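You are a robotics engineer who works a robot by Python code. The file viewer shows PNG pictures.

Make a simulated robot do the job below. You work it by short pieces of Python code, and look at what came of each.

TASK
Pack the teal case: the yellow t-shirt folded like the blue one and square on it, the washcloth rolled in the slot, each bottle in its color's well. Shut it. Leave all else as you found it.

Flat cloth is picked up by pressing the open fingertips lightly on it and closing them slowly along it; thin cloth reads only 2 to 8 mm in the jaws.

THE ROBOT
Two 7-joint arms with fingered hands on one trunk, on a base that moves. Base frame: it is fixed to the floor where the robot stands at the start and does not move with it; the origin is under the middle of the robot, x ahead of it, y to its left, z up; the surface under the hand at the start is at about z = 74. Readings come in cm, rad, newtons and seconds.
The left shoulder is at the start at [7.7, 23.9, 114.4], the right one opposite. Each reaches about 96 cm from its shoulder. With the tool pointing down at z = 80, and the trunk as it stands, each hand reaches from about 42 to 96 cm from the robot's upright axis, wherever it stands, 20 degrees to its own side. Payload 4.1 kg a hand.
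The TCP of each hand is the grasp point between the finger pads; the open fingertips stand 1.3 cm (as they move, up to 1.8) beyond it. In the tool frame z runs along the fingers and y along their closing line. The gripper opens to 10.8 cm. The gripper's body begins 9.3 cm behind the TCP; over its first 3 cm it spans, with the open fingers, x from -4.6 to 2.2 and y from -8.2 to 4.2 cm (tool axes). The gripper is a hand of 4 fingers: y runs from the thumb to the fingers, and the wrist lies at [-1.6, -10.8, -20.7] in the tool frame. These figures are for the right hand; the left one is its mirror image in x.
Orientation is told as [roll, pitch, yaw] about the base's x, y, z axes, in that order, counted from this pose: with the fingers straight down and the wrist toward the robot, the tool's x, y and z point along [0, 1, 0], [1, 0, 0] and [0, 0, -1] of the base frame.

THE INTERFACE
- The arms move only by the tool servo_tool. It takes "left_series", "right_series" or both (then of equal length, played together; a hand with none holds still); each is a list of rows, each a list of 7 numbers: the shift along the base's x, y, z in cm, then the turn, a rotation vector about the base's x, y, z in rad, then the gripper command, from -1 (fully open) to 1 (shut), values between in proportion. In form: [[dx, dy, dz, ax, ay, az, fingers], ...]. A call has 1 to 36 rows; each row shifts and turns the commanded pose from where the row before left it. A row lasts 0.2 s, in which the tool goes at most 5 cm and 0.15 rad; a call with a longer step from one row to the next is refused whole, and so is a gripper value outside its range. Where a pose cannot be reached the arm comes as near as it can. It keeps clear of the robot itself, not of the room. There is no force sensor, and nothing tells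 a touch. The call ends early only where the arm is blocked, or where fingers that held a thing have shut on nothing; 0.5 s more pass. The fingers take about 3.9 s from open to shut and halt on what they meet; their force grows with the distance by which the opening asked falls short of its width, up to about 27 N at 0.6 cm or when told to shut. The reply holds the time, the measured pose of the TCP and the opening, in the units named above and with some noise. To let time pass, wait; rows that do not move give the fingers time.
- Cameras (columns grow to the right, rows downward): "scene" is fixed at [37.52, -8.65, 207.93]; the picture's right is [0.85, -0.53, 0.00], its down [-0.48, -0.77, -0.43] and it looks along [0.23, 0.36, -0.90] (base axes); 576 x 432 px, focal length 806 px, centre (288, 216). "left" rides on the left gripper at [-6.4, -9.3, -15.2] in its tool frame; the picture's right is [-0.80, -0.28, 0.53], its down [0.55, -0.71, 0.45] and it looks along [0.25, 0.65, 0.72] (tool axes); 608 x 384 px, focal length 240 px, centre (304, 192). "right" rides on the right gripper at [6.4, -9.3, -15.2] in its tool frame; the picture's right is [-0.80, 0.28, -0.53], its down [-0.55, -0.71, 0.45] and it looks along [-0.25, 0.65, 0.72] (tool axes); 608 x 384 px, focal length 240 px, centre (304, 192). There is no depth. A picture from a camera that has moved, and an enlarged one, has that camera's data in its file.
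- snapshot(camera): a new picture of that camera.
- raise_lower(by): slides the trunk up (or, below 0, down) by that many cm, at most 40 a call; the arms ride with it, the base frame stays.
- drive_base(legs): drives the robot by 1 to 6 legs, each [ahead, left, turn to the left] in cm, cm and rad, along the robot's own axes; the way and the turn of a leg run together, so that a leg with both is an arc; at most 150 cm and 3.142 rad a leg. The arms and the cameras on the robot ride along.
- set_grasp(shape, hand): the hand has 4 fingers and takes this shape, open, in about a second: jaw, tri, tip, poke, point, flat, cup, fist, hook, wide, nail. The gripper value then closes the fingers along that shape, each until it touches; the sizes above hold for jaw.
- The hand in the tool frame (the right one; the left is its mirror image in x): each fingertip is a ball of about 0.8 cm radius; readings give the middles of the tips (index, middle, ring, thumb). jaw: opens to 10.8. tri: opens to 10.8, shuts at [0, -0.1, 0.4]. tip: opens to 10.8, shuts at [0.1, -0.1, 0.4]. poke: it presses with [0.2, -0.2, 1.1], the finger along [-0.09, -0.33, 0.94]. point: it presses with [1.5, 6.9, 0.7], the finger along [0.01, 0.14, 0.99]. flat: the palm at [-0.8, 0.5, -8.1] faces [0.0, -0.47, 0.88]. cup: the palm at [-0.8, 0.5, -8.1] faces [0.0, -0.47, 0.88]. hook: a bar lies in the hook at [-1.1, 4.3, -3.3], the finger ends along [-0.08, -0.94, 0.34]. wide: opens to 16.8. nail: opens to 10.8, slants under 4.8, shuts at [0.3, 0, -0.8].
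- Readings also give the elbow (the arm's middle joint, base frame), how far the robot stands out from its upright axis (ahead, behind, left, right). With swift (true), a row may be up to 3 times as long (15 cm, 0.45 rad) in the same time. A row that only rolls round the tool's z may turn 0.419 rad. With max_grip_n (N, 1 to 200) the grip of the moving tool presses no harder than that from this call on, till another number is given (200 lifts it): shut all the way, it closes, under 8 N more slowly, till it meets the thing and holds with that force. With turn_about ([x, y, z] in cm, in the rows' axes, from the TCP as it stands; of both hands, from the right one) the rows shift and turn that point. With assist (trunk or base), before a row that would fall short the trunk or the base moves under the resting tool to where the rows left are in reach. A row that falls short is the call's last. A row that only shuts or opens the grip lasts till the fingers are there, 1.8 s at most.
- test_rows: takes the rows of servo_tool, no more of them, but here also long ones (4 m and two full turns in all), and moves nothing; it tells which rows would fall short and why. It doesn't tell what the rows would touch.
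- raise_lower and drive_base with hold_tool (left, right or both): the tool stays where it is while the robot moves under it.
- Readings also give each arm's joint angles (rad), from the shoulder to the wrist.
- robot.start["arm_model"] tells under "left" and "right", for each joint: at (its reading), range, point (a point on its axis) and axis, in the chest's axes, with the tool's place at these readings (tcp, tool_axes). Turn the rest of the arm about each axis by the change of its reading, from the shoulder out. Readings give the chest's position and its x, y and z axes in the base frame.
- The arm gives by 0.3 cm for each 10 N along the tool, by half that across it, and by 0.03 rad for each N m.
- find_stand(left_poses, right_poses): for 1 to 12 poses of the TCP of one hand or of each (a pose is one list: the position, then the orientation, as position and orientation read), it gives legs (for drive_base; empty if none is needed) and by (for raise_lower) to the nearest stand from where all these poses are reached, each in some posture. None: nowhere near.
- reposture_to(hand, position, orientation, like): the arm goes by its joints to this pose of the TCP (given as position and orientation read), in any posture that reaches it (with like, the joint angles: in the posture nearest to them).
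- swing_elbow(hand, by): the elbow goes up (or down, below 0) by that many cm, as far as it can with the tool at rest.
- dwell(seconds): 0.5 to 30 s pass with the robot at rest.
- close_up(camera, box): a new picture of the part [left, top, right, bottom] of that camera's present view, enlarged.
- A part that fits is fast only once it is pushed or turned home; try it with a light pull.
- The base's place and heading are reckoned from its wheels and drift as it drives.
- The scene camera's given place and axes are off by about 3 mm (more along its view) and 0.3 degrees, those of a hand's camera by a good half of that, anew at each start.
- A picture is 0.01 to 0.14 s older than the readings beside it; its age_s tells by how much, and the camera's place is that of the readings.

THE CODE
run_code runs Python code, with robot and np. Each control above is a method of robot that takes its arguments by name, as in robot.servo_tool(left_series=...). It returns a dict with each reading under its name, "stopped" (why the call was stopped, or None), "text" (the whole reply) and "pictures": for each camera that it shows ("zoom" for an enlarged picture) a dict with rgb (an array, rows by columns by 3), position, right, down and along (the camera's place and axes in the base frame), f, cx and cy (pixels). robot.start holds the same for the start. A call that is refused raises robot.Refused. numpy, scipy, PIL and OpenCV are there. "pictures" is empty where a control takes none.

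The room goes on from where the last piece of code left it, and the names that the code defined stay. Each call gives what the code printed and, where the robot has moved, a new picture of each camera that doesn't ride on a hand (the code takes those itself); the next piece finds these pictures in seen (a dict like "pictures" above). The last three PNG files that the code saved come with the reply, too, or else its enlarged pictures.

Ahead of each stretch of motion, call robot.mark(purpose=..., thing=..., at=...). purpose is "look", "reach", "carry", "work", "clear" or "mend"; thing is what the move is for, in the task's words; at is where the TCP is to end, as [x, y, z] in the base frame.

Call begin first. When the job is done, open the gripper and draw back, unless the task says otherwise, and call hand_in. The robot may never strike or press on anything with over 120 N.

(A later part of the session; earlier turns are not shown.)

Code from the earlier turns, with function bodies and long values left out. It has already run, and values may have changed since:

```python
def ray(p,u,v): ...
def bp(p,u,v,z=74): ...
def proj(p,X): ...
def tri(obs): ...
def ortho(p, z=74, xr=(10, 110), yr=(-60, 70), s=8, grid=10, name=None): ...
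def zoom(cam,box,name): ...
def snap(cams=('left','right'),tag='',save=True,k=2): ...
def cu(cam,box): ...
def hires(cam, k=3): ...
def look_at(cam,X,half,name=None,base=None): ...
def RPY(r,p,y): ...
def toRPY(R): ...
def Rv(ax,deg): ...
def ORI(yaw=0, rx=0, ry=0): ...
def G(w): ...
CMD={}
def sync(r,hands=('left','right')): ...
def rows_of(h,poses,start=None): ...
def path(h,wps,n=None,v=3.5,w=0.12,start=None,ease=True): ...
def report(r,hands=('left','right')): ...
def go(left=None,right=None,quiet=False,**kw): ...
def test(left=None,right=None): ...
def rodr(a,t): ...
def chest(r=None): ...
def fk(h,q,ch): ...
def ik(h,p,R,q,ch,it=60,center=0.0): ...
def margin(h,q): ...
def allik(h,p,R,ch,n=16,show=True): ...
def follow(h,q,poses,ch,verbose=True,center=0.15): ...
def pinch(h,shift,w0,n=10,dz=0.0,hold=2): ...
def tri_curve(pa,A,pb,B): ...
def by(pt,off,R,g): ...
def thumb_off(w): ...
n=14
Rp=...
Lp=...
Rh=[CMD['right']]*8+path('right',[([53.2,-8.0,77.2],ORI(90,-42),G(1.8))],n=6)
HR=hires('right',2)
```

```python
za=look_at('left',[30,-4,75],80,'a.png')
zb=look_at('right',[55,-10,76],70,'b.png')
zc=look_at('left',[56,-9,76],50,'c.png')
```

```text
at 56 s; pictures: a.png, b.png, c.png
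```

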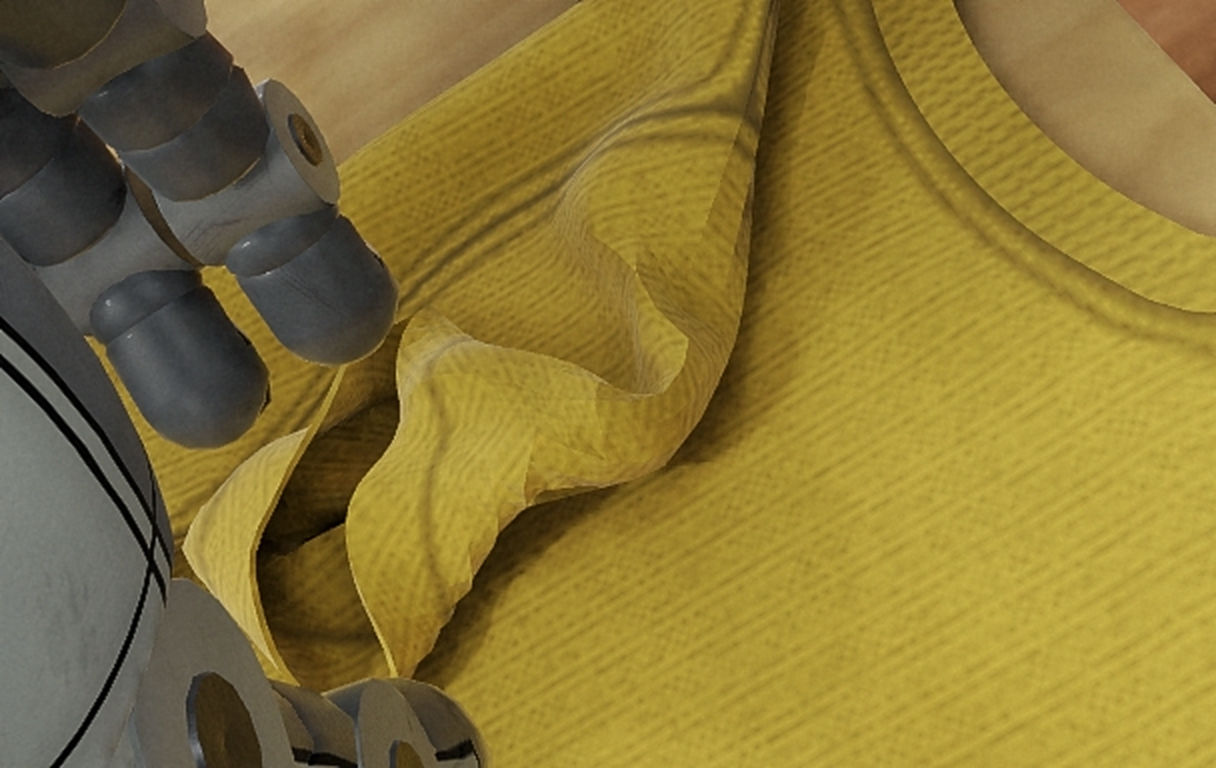

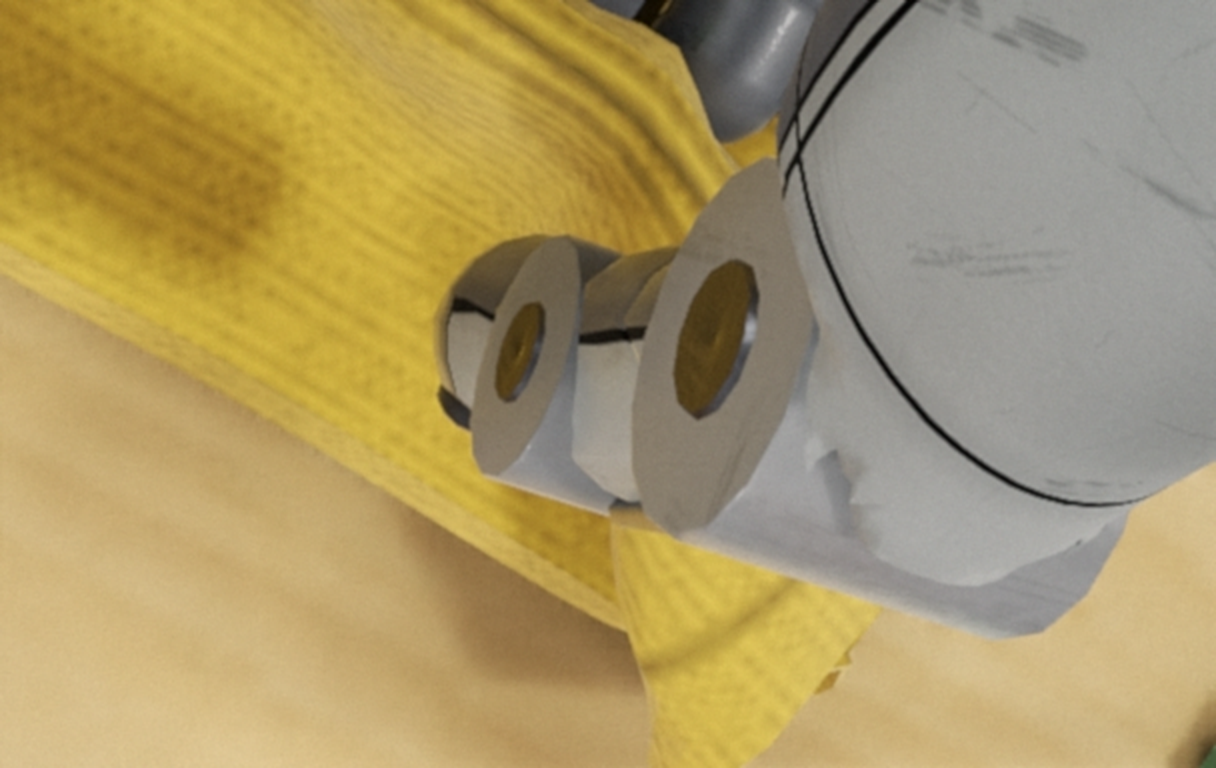

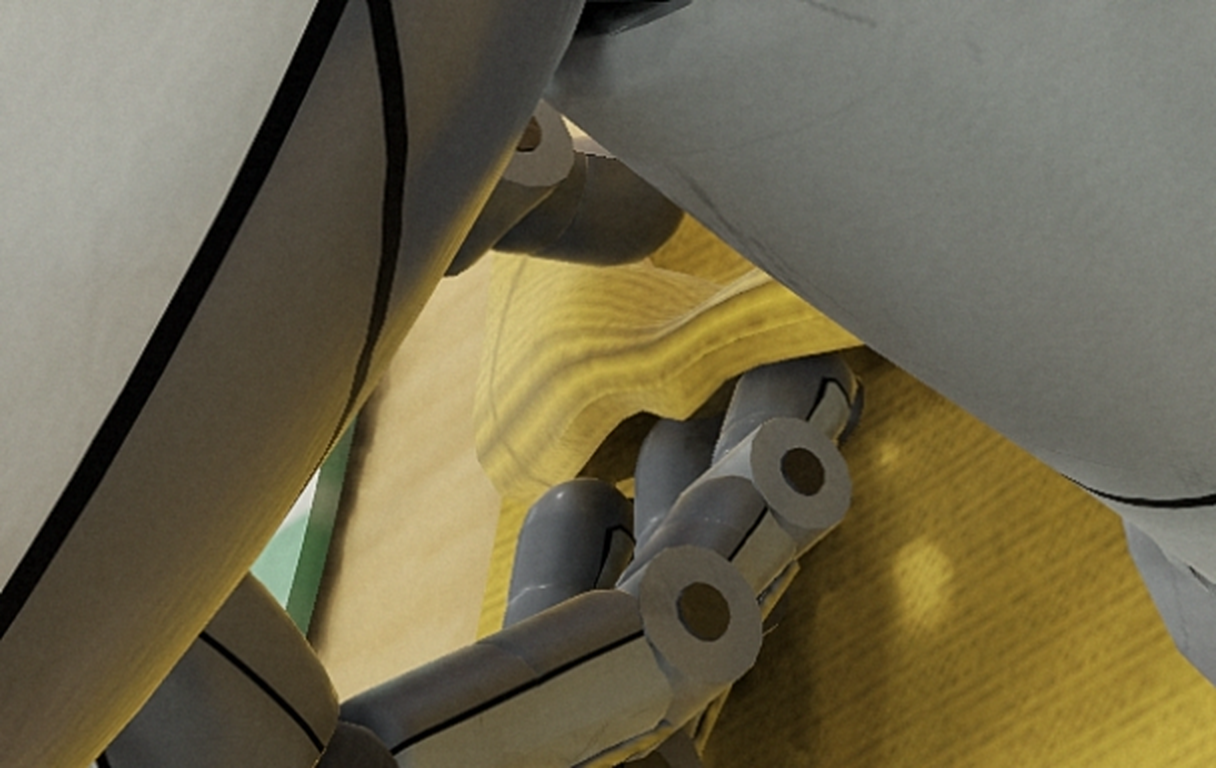

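```python
robot.mark(purpose='work',thing='yellow t-shirt',at=[57.3,-6.9,76.4])
Rp=path('right',[([55.2,-8.3,77.1],ORI(86,-36,-5),G(2.2)),([57.2,-9.0,76.9],ORI(82,-32,-8),G(2.0))],n=7)
t=test(right=Rp)
r=go(right=Rp)
zc=look_at('left',[56,-9,76],50,'c.png')
zb=look_at('right',[56,-10,76],90,'b.png')
```

```text
every row is in reach
right fingertips at the last pose, as now bent (base frame): [[56.7, -7.7, 75.5], [58.5, -7.8, 75.9], [60.2, -7.6, 76.6], [57.0, -10.6, 77.5]]
right pos [57.12 -8.97 76.83] err [-0.08  0.03 -0.07] roterr [-0.003  0.003  0.   ] w 1.64 elbow [24.7, -24.8, 105.1]
   q [1.262, 0.332, -1.206, 0.932, 1.229, -1.236, -0.693]
   tips tool [[0.8, 1.33, 0.44], [-0.99, 1.49, 0.41], [-2.85, 0.98, 0.0], [0.01, -1.52, 0.25]]
   tips base [[56.58, -8.04, 75.63], [58.35, -7.97, 75.91], [60.05, -8.26, 76.86], [56.94, -10.39, 77.4]]
t 58.7 stopped None chest [-20.79, 0.17, 114.24]
at 59 s; pictures: scene, c.png, b.png
```

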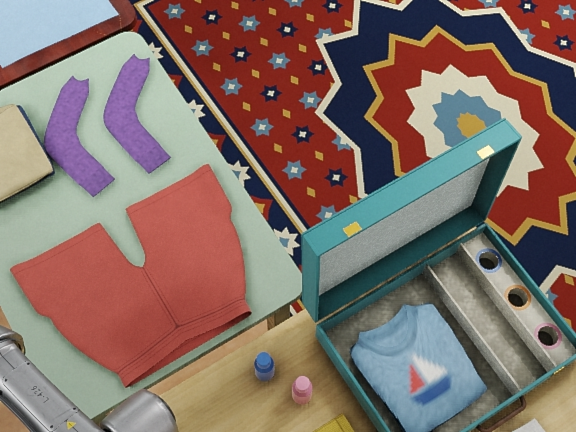

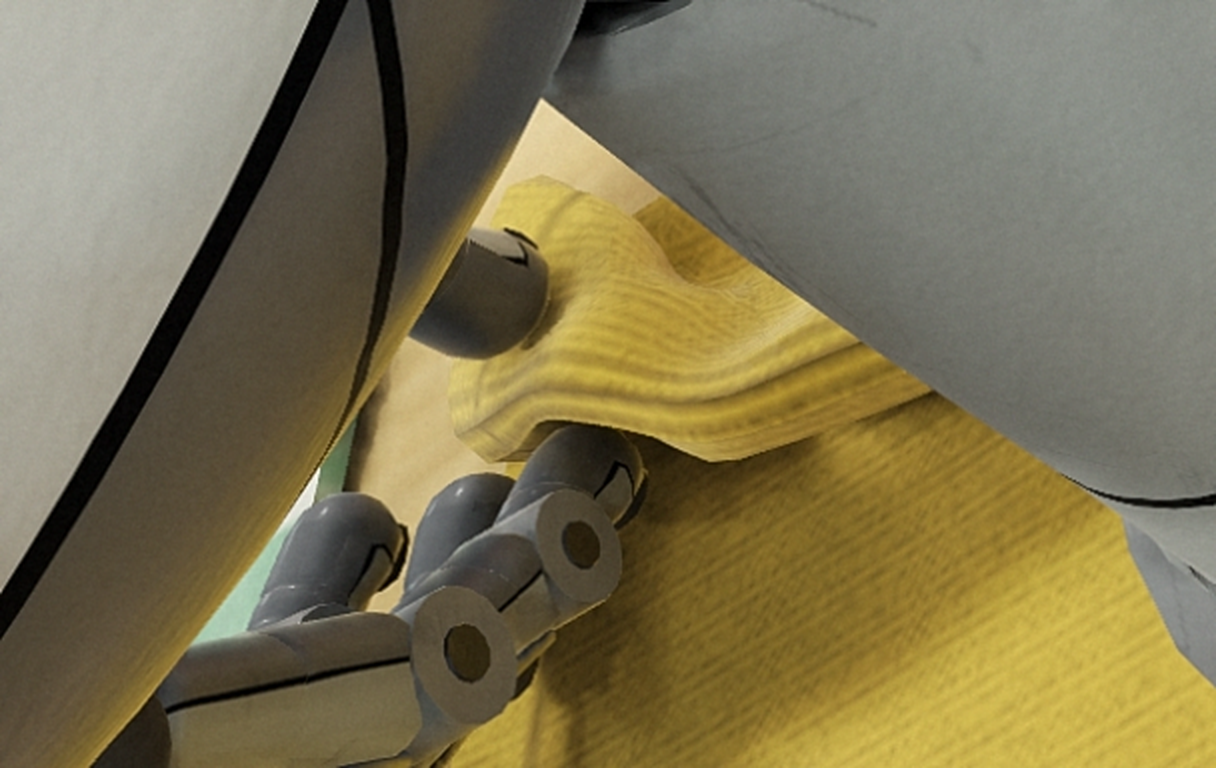

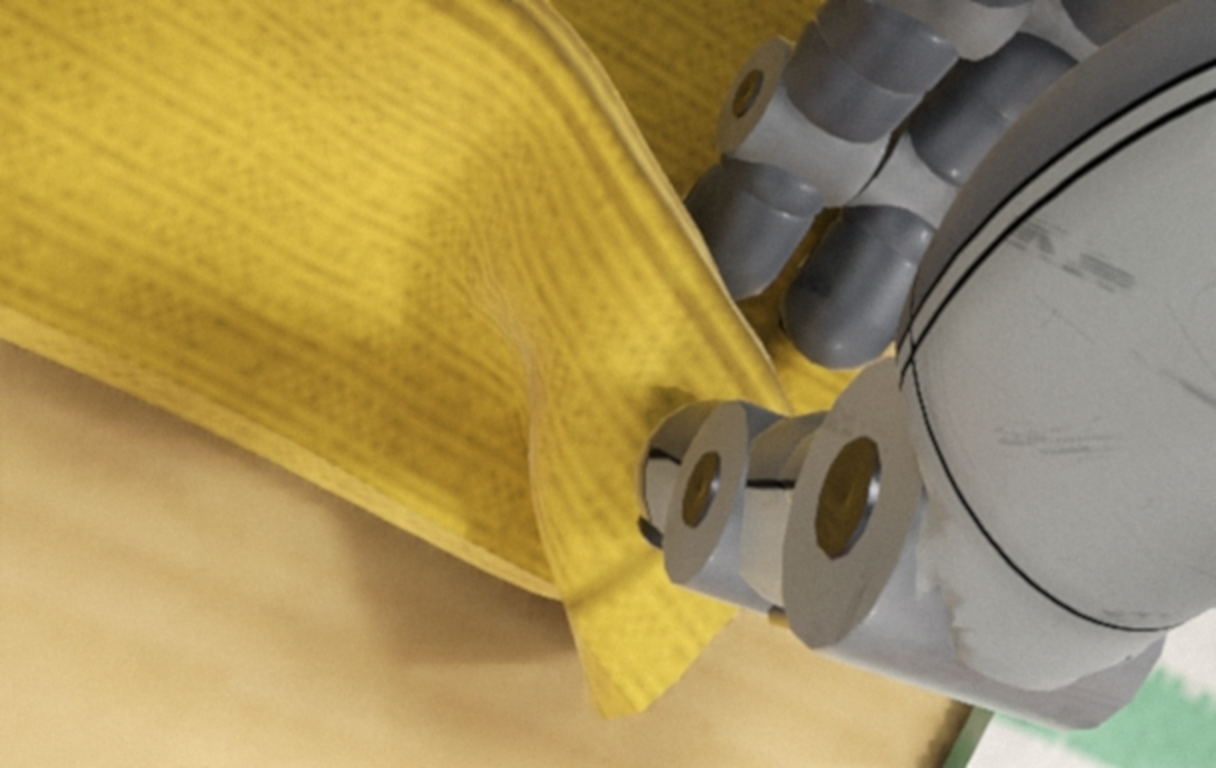

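```python
robot.mark(purpose='work',thing='yellow t-shirt',at=[57.6,-6.3,76.2])
r=go(right=pinch('right',[0,-0.7,-0.2],1.7,n=4,hold=2),max_grip_n=8)
r=go(right=path('right',[([57.6,-6.3,76.2],ORI(84,-32,-8),1)],n=7))
zc=look_at('left',[56,-8,76],50,'c.png')
HR=hires('right',2)
ortho(HR,name='b.png',xr=(30,70),yr=(-25,20),s=20,grid=5,z=74.6)
```

```text
right pos [57.17 -9.68 76.68] err [-0.03  0.02 -0.02] roterr [-0.004  0.003 -0.002] w 0.83 elbow [24.6, -25.3, 105.0]
   q [1.255, 0.344, -1.203, 0.939, 1.229, -1.234, -0.7]
   tips tool [[0.88, 0.96, 0.29], [-1.06, 0.86, 0.34], [-2.74, 0.67, 0.02], [0.25, -0.55, 0.14]]
   tips base [[56.48, -8.98, 75.78], [58.37, -9.18, 76.15], [59.95, -9.25, 76.83], [56.87, -10.21, 76.8]]
t 60.7 stopped None chest [-20.8, 0.16, 114.25]
right pos [57.57 -6.2  76.22] err [-0.03  0.1   0.02] roterr [ 0.004 -0.002 -0.004] w 0.16 elbow [24.6, -20.6, 105.2]
   q [1.293, 0.227, -1.201, 0.773, 1.255, -1.222, -0.773]
   tips tool [[0.92, 0.7, 0.38], [-0.97, 0.6, 0.25], [-2.73, 0.22, 0.0], [0.15, -0.59, 0.17]]
   tips base [[56.79, -5.78, 75.38], [58.62, -5.84, 75.87], [60.28, -6.07, 76.58], [57.38, -6.79, 76.35]]
t 63.3 stopped None chest [-20.8, 0.17, 114.25]
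at 63 s; pictures: scene, c.png, b.png
```

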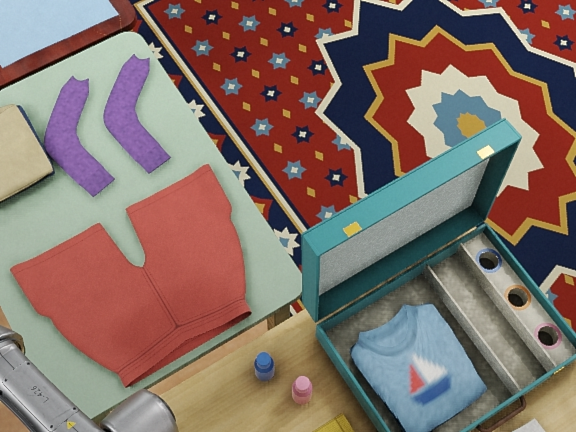

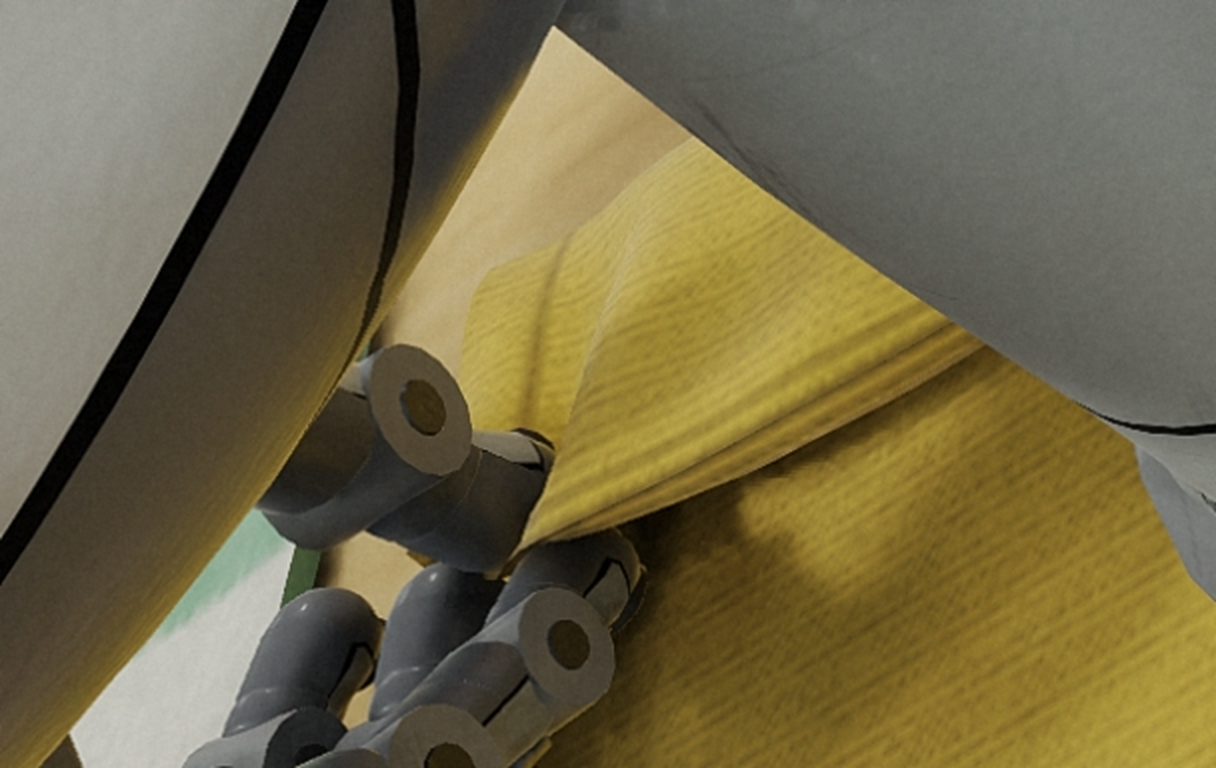

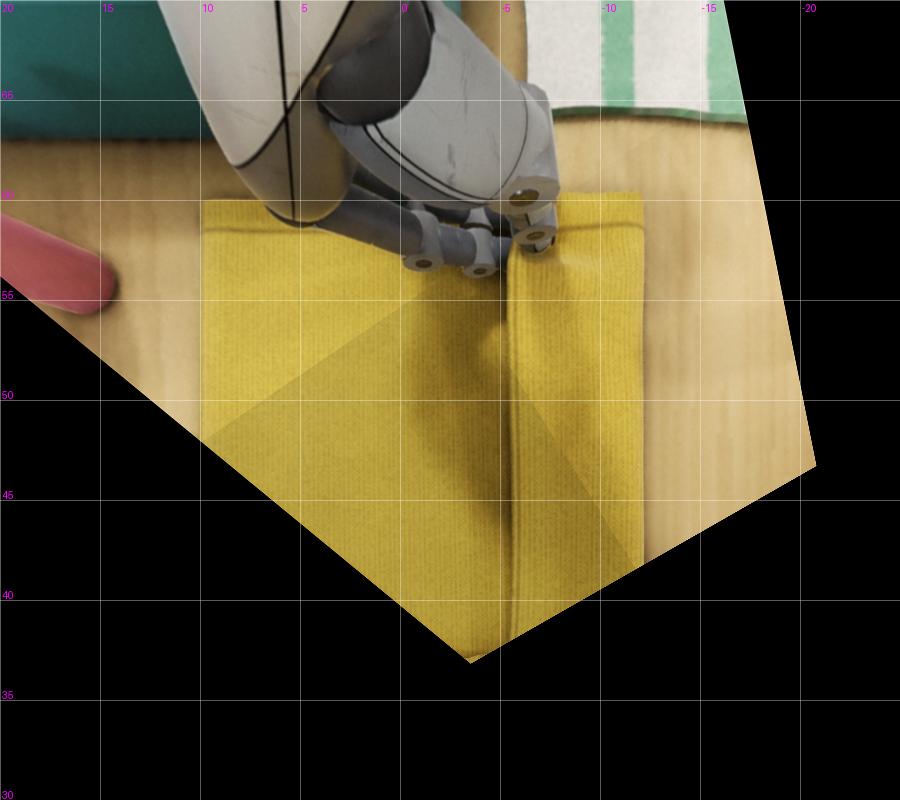

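```python
robot.mark(purpose='clear',thing='yellow t-shirt',at=[50,0,86])
Rp=path('right',[([57.6,-5.5,76.7],ORI(84,-32,-8),G(1.6)),([57.2,-3.6,78.2],ORI(84,-30,-8),G(2.6)),([50,-1,86],ORI(85,-25,-3),G(4.6))],n=13)
r=go(right=Rp,max_grip_n=12)
HR=hires('right',2); HL=hires('left',2)
ortho(HR,name='b.png',xr=(20,70),yr=(-25,25),s=18,grid=5,z=74.5)
za=look_at('left',[31,-3,75],80,'a.png')
zb=look_at('right',[31,-3,75],60,'c.png')
```

```text
right pos [50.   -0.96 86.04] err [0.   0.04 0.04] roterr [-0.001 -0.001  0.001] w 4.39 elbow [25.3, -27.0, 108.1]
   q [1.312, 0.407, -1.094, 1.293, 1.333, -1.414, -0.435]
   tips tool [[0.86, 3.01, 0.33], [-1.02, 3.03, 0.38], [-2.8, 3.12, 0.0], [-0.28, -3.13, 0.36]]
   tips base [[49.42, 1.67, 84.41], [51.3, 1.56, 84.52], [53.06, 1.7, 84.98], [50.03, -3.96, 87.05]]
t 66.9 stopped None chest [-20.81, 0.17, 114.18]
at 67 s; pictures: scene, b.png, a.png, c.png
```

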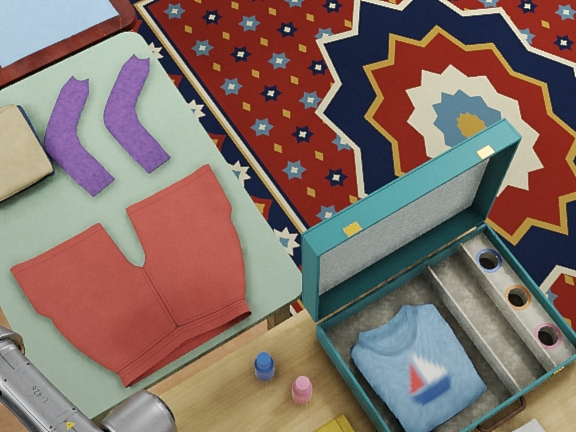

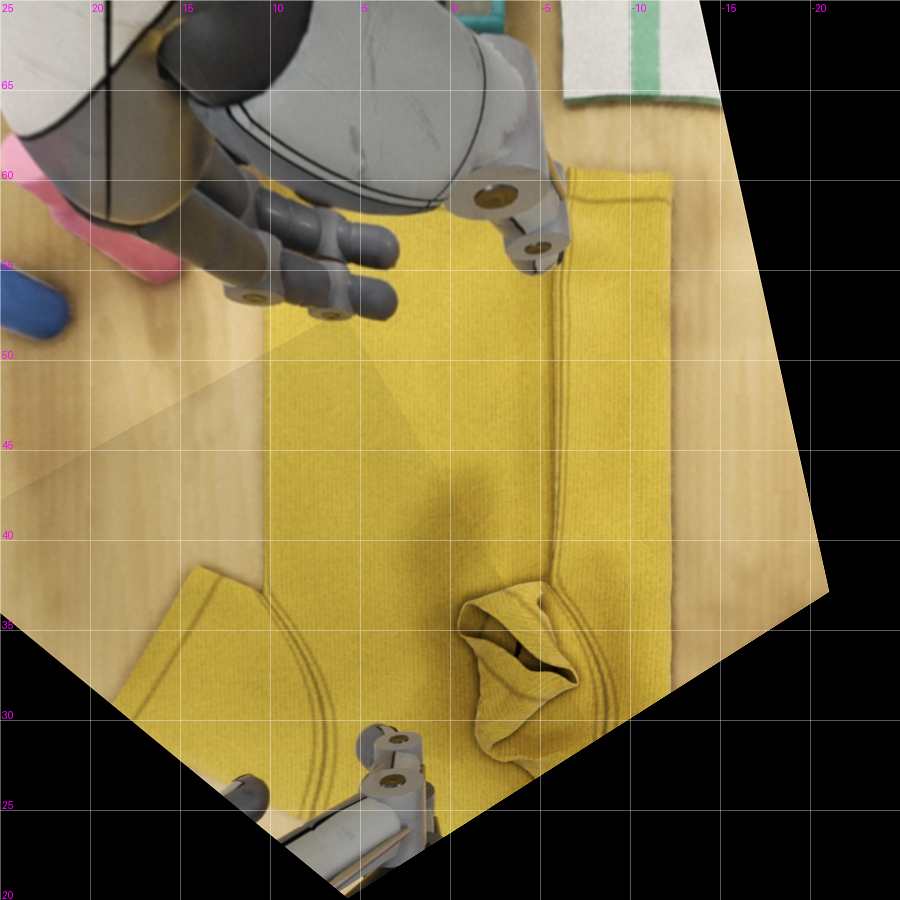

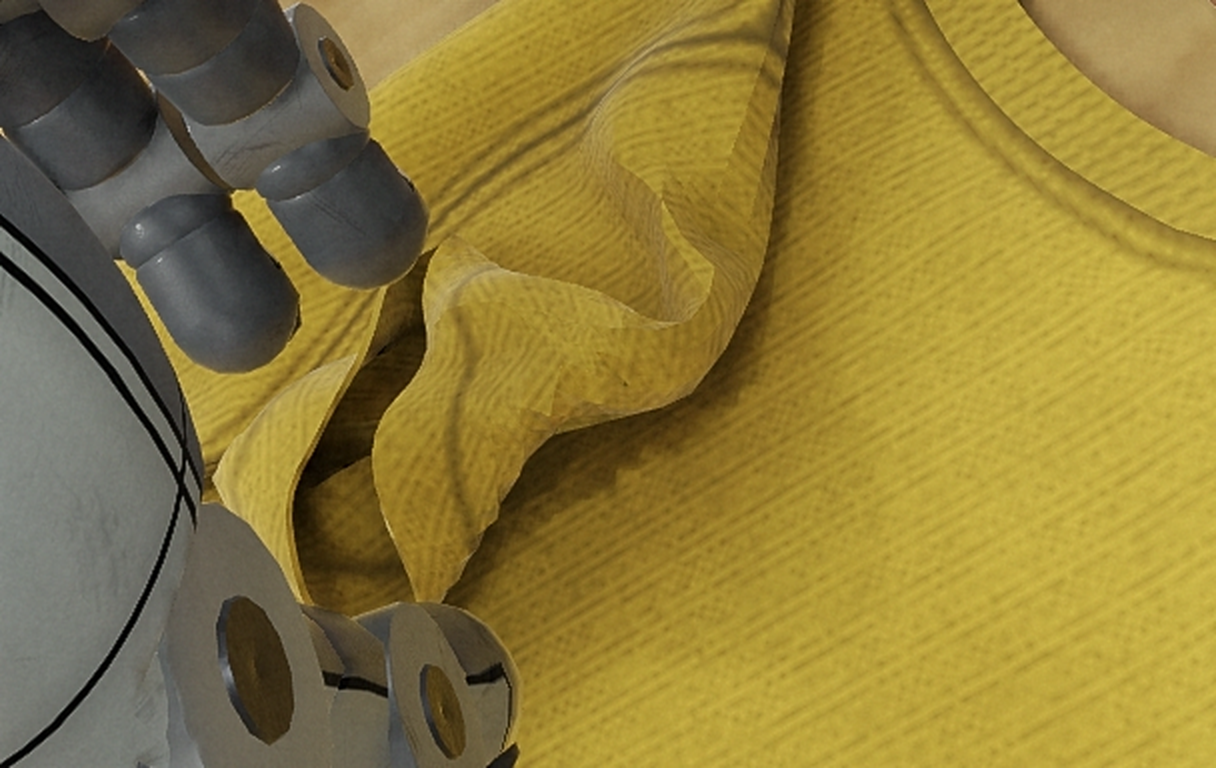

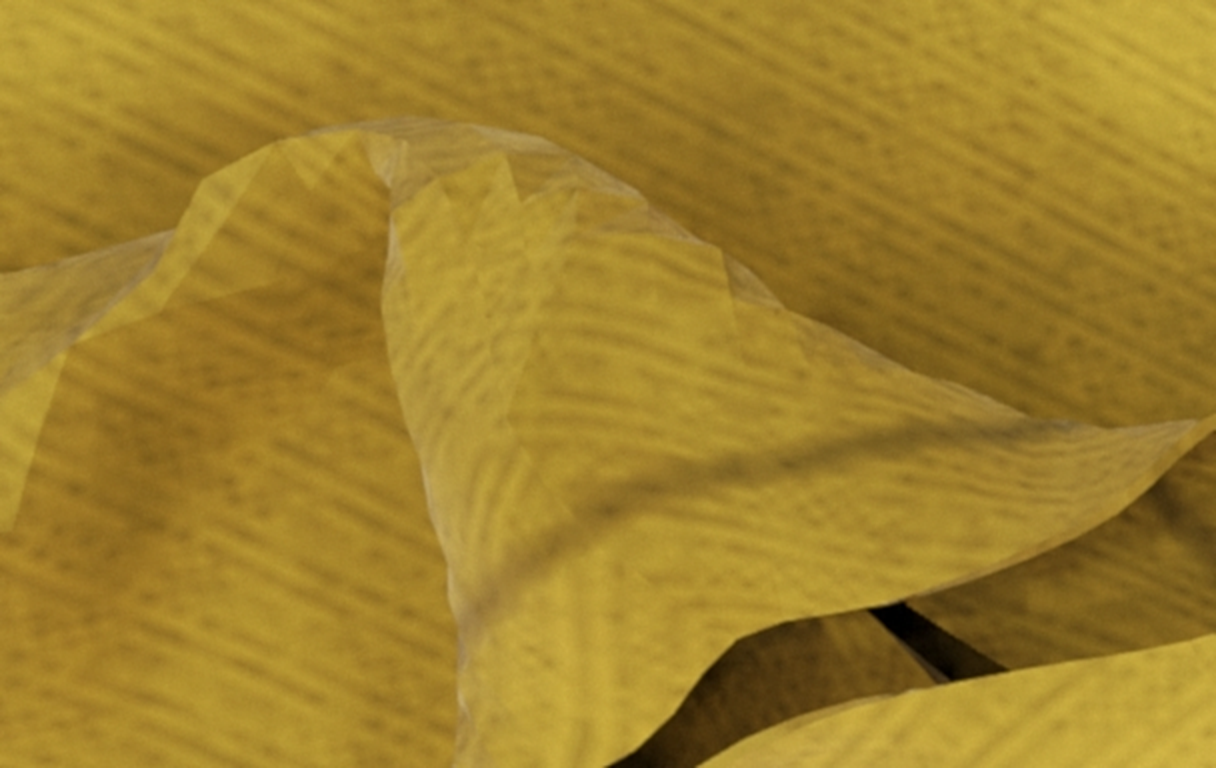

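```python
def opix(p,x,y,z): return tuple(proj(p,[x,y,z]))
print(tri([(HR,*opix(HR,32.0,-7.05,74.5)),(za,440/2,240/2)]))
print(tri([(HR,*opix(HR,28.2,-2.4,74.5)),(za,690/2,340/2)]))
FL=np.array([0.05,3.8,0.42])   # between index and middle at 6 cm opening
g6=G(6.0)
Rl=ORI(-90,15)
Lp=path('left',[by([31.6,-6,82],FL,ORI(-90,6),G(5.2)),by([31.6,-9.0,77.8],FL,Rl,g6),by([31.6,-8.0,76.15],FL,Rl,g6),by([31.4,-3,75.9],FL,Rl,g6),by([31,2.0,75.6],FL,Rl,g6),by([31,5,78],FL,ORI(-90,10),g6)],v=1.7,w=0.09)
print(len(Lp)); t=test(left=Lp)
```

```text
(array([32.55438962, -6.80678585, 76.17629277]), [array([-1.1,  0.1]), array([-0.3,  0.8])])
(array([29.10695537, -2.30691991, 76.08733156]), [array([5.9, 0.2]), array([ 1.3, -5.3])])
21
every row is in reach
left fingertips at the last pose, as now bent (base frame): [[29.9, 6.1, 78.3], [31.8, 6.0, 78.3], [33.6, 6.0, 78.7], [31.0, 11.1, 79.3]]
at 67 s; pictures: scene
```

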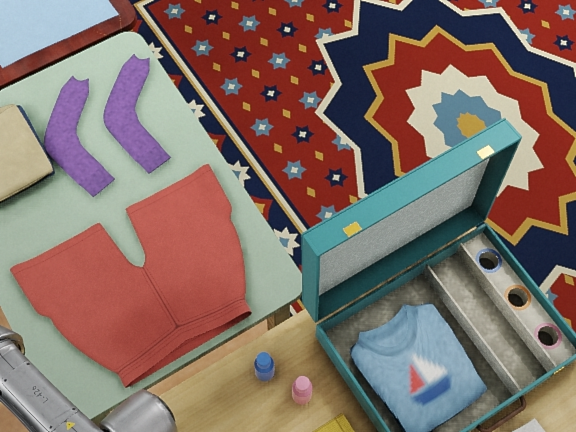

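```python
robot.mark(purpose='work',thing='yellow t-shirt',at=[31,10,80])
Lp=path('left',[by([31.7,-6,82],FL,ORI(-90,6),G(5.2)),by([31.7,-9.2,77.6],FL,Rl,g6),by([31.7,-8.2,75.7],FL,Rl,g6),by([31.5,-3,75.6],FL,Rl,g6),by([31,2.0,75.5],FL,Rl,g6),by([31,5.5,79],FL,ORI(-90,8),G(5))],v=1.5,w=0.09)
r=go(Lp)
HR=hires('right',2)
ortho(HR,name='b.png',xr=(20,70),yr=(-25,25),s=18,grid=5,z=74.5)
P2=snap(('left',))
```

```text
left pos [30.72  9.08 80.12] err [-0.23 -0.12  0.18] roterr [ 0.    -0.    -0.001] w 5.02 elbow [14.9, 46.7, 101.2]
   q [0.899, 0.852, -1.033, 2.11, 1.328, -1.173, -0.26]
   tips tool [[-0.88, 3.14, 0.35], [1.06, 3.31, 0.43], [2.88, 3.3, -0.05], [0.26, -3.29, 0.36]]
   tips base [[29.84, 6.02, 79.34], [31.78, 5.86, 79.23], [33.6, 5.8, 79.71], [30.98, 12.39, 80.22]]
t 72.4 stopped None chest [-20.82, 0.18, 114.18]
at 72 s; pictures: scene, b.png, left.png
```

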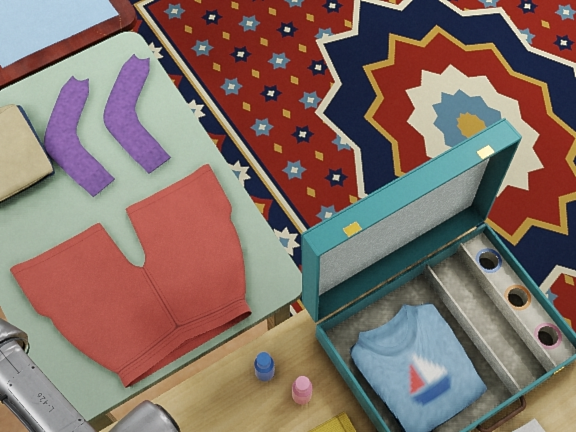

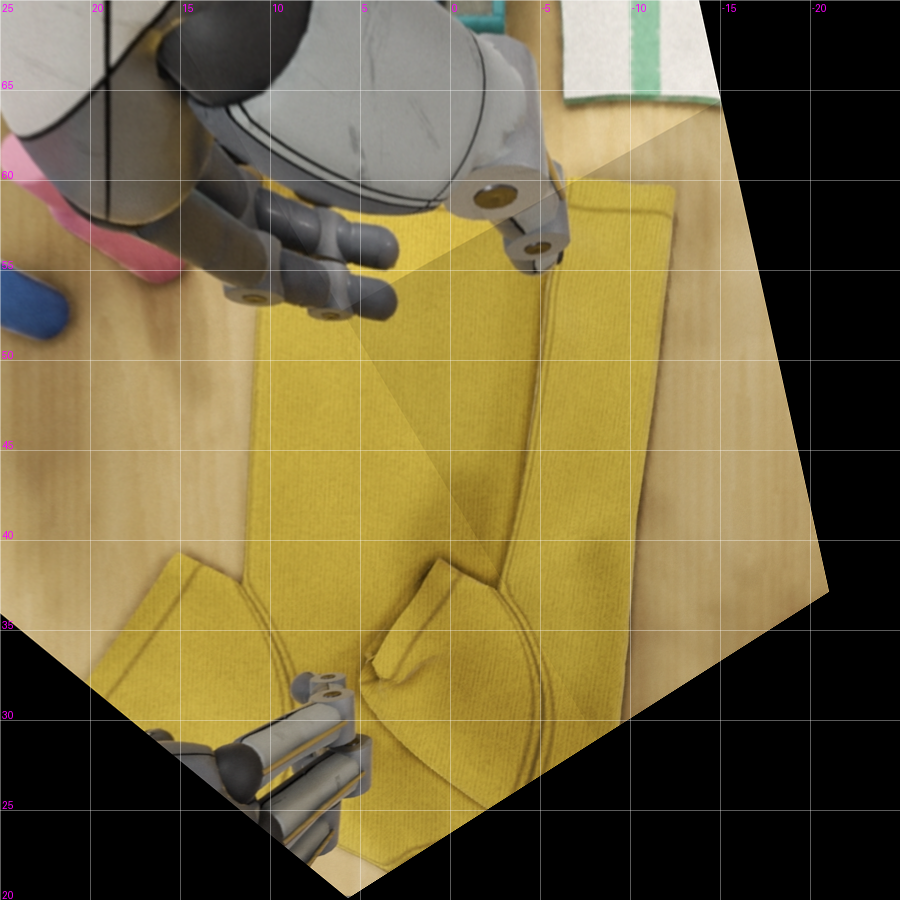

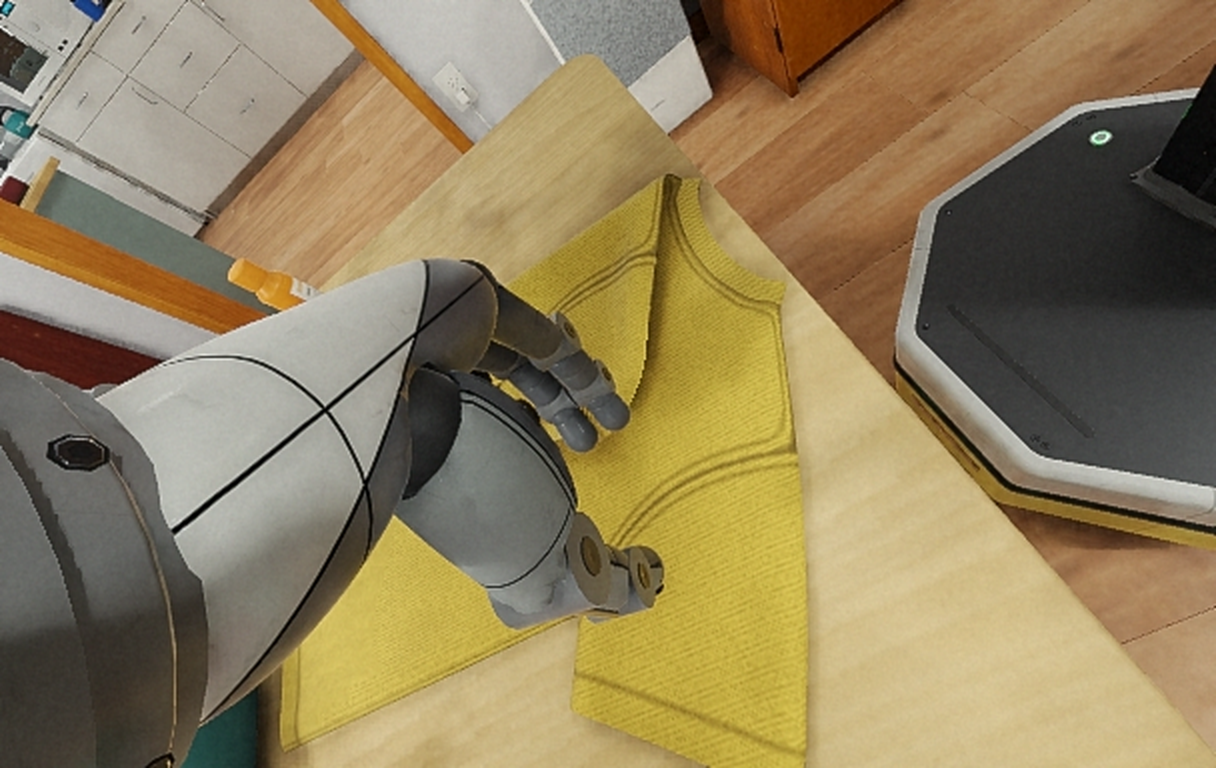

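```python
HL=hires('left',2)
ortho(HL,name='a.png',xr=(15,65),yr=(-20,30),s=18,grid=5,z=74.25)
```

```text
at 72 s; pictures: a.png
```

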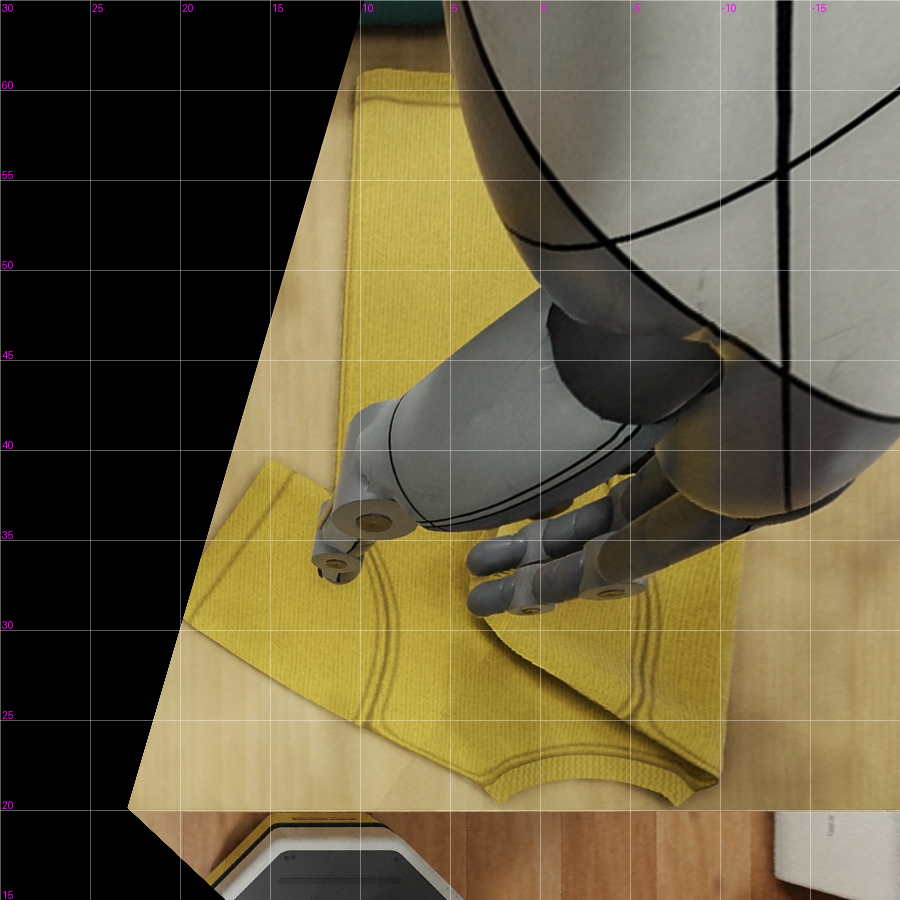

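```python
p,R,g=CMD['left']; CMD['left']=(p+np.array([-0.17,-0.12,0.11]),R,g)
robot.mark(purpose='reach',thing='yellow t-shirt',at=[31.7,17.3,75.3])
g3=G(3.2)
Lp=path('left',[([31.6,15.5,78.8],ORI(-90,1),g3),([31.7,17.3,76.4],ORI(-90,-1),g3),([31.7,17.3,75.3],ORI(-90,-1),g3)],n=11)
Rp=path('right',[([48,6,85],ORI(88,-18),G(5.4))],n=11)
t=test(Lp,Rp)
r=go(Lp,Rp)
z=look_at('left',[31.7,17.3,75],70,'a.png')
```

```text
every row is in reach
left fingertips at the last pose, as now bent (base frame): [[30.9, 14.1, 75.0], [32.7, 14.0, 75.0], [34.5, 14.0, 75.4], [32.0, 20.6, 75.0]]
right fingertips at the last pose, as now bent (base frame): [[47.2, 8.8, 83.7], [49.1, 8.7, 83.7], [50.9, 8.9, 84.1], [48.2, 3.0, 85.7]]
left pos [31.69 17.3  75.45] err [-0.01  0.    0.15] roterr [ 0.001 -0.    -0.003] w 3.44 elbow [8.7, 52.3, 100.7]
   q [0.721, 1.007, -0.946, 2.009, 1.534, -0.988, -0.649]
   tips tool [[-0.81, 2.39, 0.37], [0.98, 2.38, 0.38], [2.78, 2.36, 0.04], [0.18, -2.46, 0.32]]
   tips base [[30.87, 14.91, 75.12], [32.66, 14.91, 75.11], [34.46, 14.93, 75.45], [31.88, 19.75, 75.09]]
right pos [48.02  6.06 85.07] err [0.02 0.06 0.07] roterr [-0.004  0.002 -0.001] w 5.22 elbow [25.1, -22.8, 106.9]
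   q [1.307, 0.29, -1.047, 1.199, 1.388, -1.372, -0.459]
   tips tool [[0.97, 3.42, 0.35], [-0.89, 3.43, 0.39], [-2.82, 3.52, -0.08], [-0.35, -3.47, 0.29]]
   tips base [[47.17, 9.23, 83.66], [49.03, 9.16, 83.63], [50.96, 9.33, 84.07], [48.25, 2.66, 85.88]]
t 75.1 stopped None chest [-20.86, 0.22, 114.31]
at 75 s; pictures: scene, a.png
```

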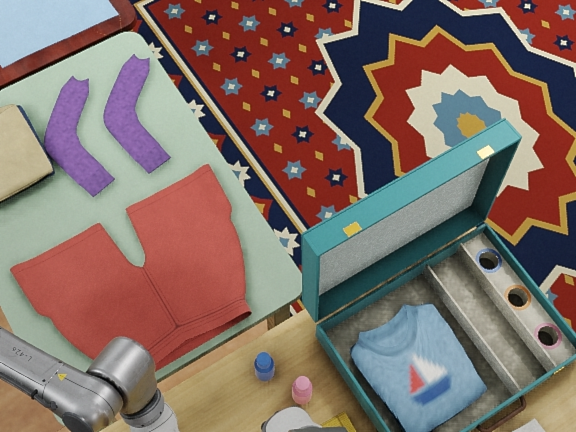

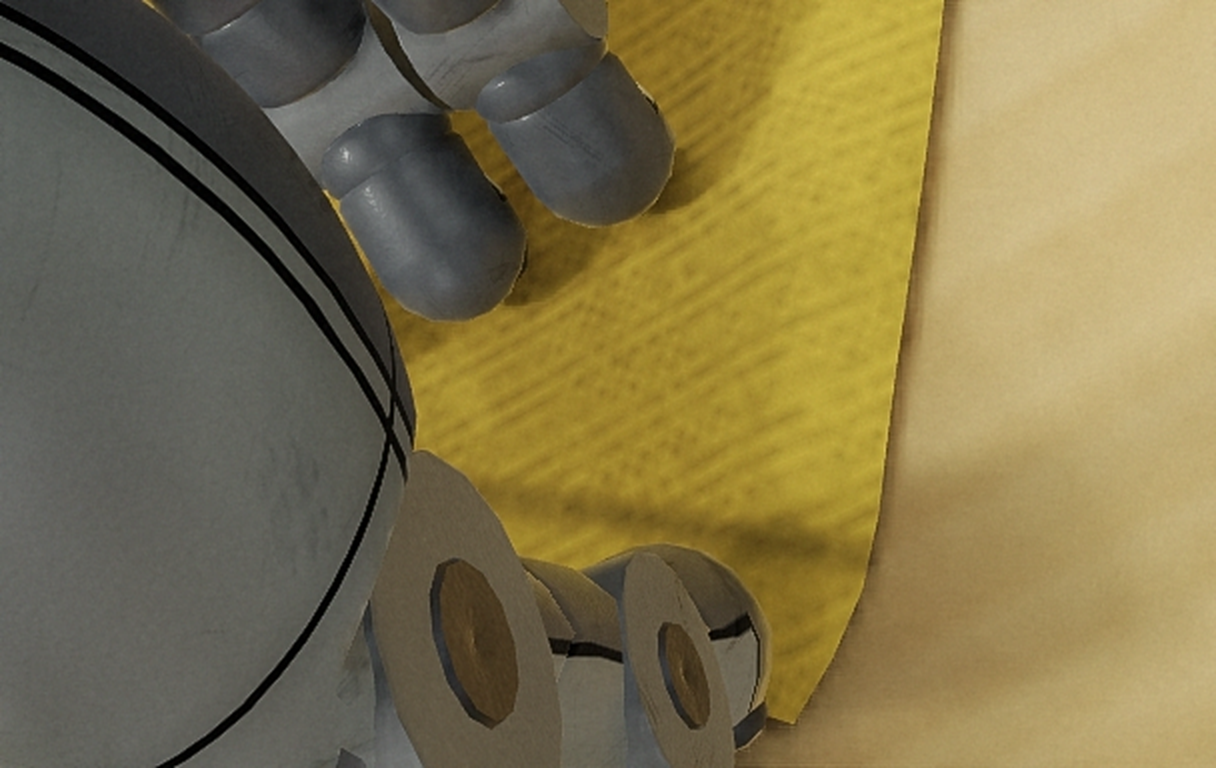

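```python
robot.mark(purpose='reach',thing='yellow t-shirt',at=[31.7,15.9,75.3])
r=go(pinch('left',[0,-1.4,0],3.2,n=9,dz=-0.05,hold=3),max_grip_n=12)
z=look_at('left',[31.7,16,75],70,'a.png')
z=look_at('right',[32,15,75],70,'b.png')
```

```text
left pos [31.72 15.87 75.36] err [ 0.02 -0.03  0.11] roterr [ 0.    -0.    -0.003] w 0.85 elbow [9.3, 51.5, 100.2]
   q [0.73, 0.981, -0.958, 2.011, 1.506, -0.988, -0.616]
   tips tool [[-0.82, 1.01, 0.33], [0.98, 0.77, 0.3], [2.76, 0.73, -0.02], [-0.18, -0.5, 0.11]]
   tips base [[30.9, 14.86, 75.05], [32.7, 15.09, 75.07], [34.48, 15.13, 75.39], [31.54, 16.37, 75.24]]
t 78.0 stopped None chest [-20.85, 0.22, 114.3]
at 78 s; pictures: scene, a.png, b.png
```

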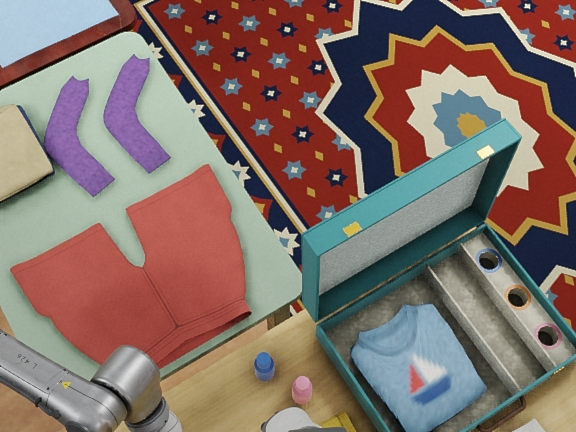

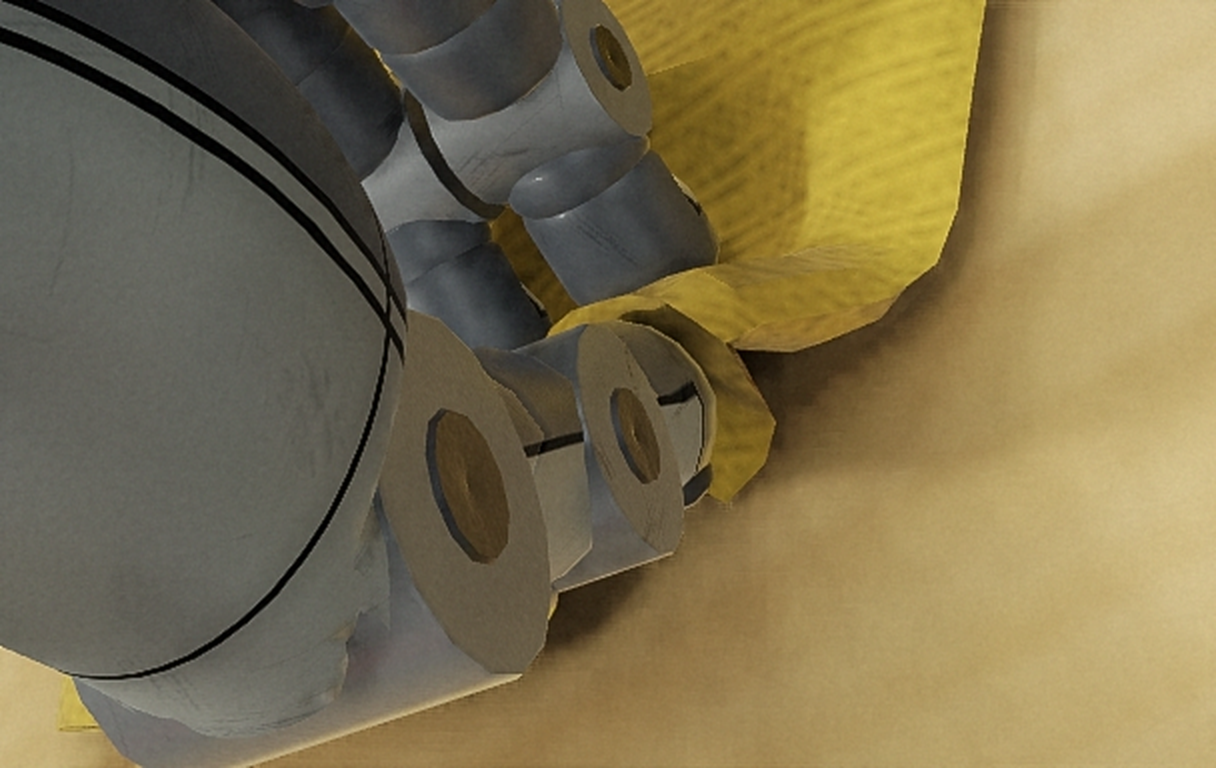

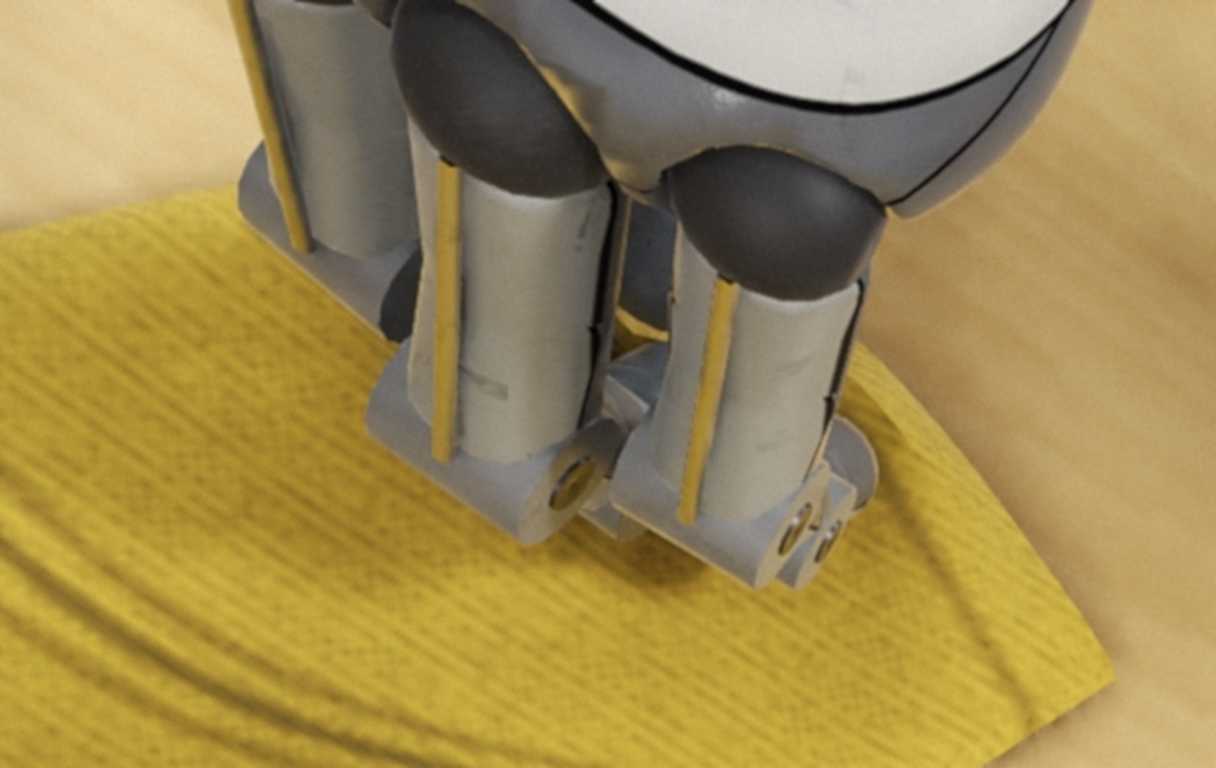

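```python
robot.mark(purpose='work',thing='yellow t-shirt',at=[31.5,7,85.2])
Lp=path('left',[([31.7,14.9,79.3],ORI(-90,7),1),([31.6,11.6,83.2],ORI(-90,16),1),([31.5,7,85.2],ORI(-90,24),1)],n=12)
t=test(Lp)
if 'every row' in t['text']: r=go(Lp)
P2=snap()
```

```text
every row is in reach
left fingertips at the last pose, as now bent (base frame): [[30.7, 6.2, 84.5], [32.5, 6.3, 84.6], [34.3, 6.4, 84.9], [31.3, 7.4, 85.3]]
left pos [31.51  6.91 85.18] err [ 0.01 -0.09 -0.02] roterr [-0.004  0.    -0.   ] w 0.74 elbow [20.8, 40.5, 106.1]
   q [1.134, 0.728, -1.119, 2.068, 1.356, -1.447, -0.07]
   tips tool [[-0.95, 1.03, 0.24], [0.98, 0.77, 0.3], [2.79, 0.59, 0.02], [-0.18, -0.5, 0.11]]
   tips base [[30.56, 6.06, 84.55], [32.49, 6.33, 84.6], [34.3, 6.38, 84.92], [31.33, 7.41, 85.28]]
t 81.0 stopped None chest [-20.79, 0.15, 114.3]
at 81 s; pictures: scene, left.png, right.png
```

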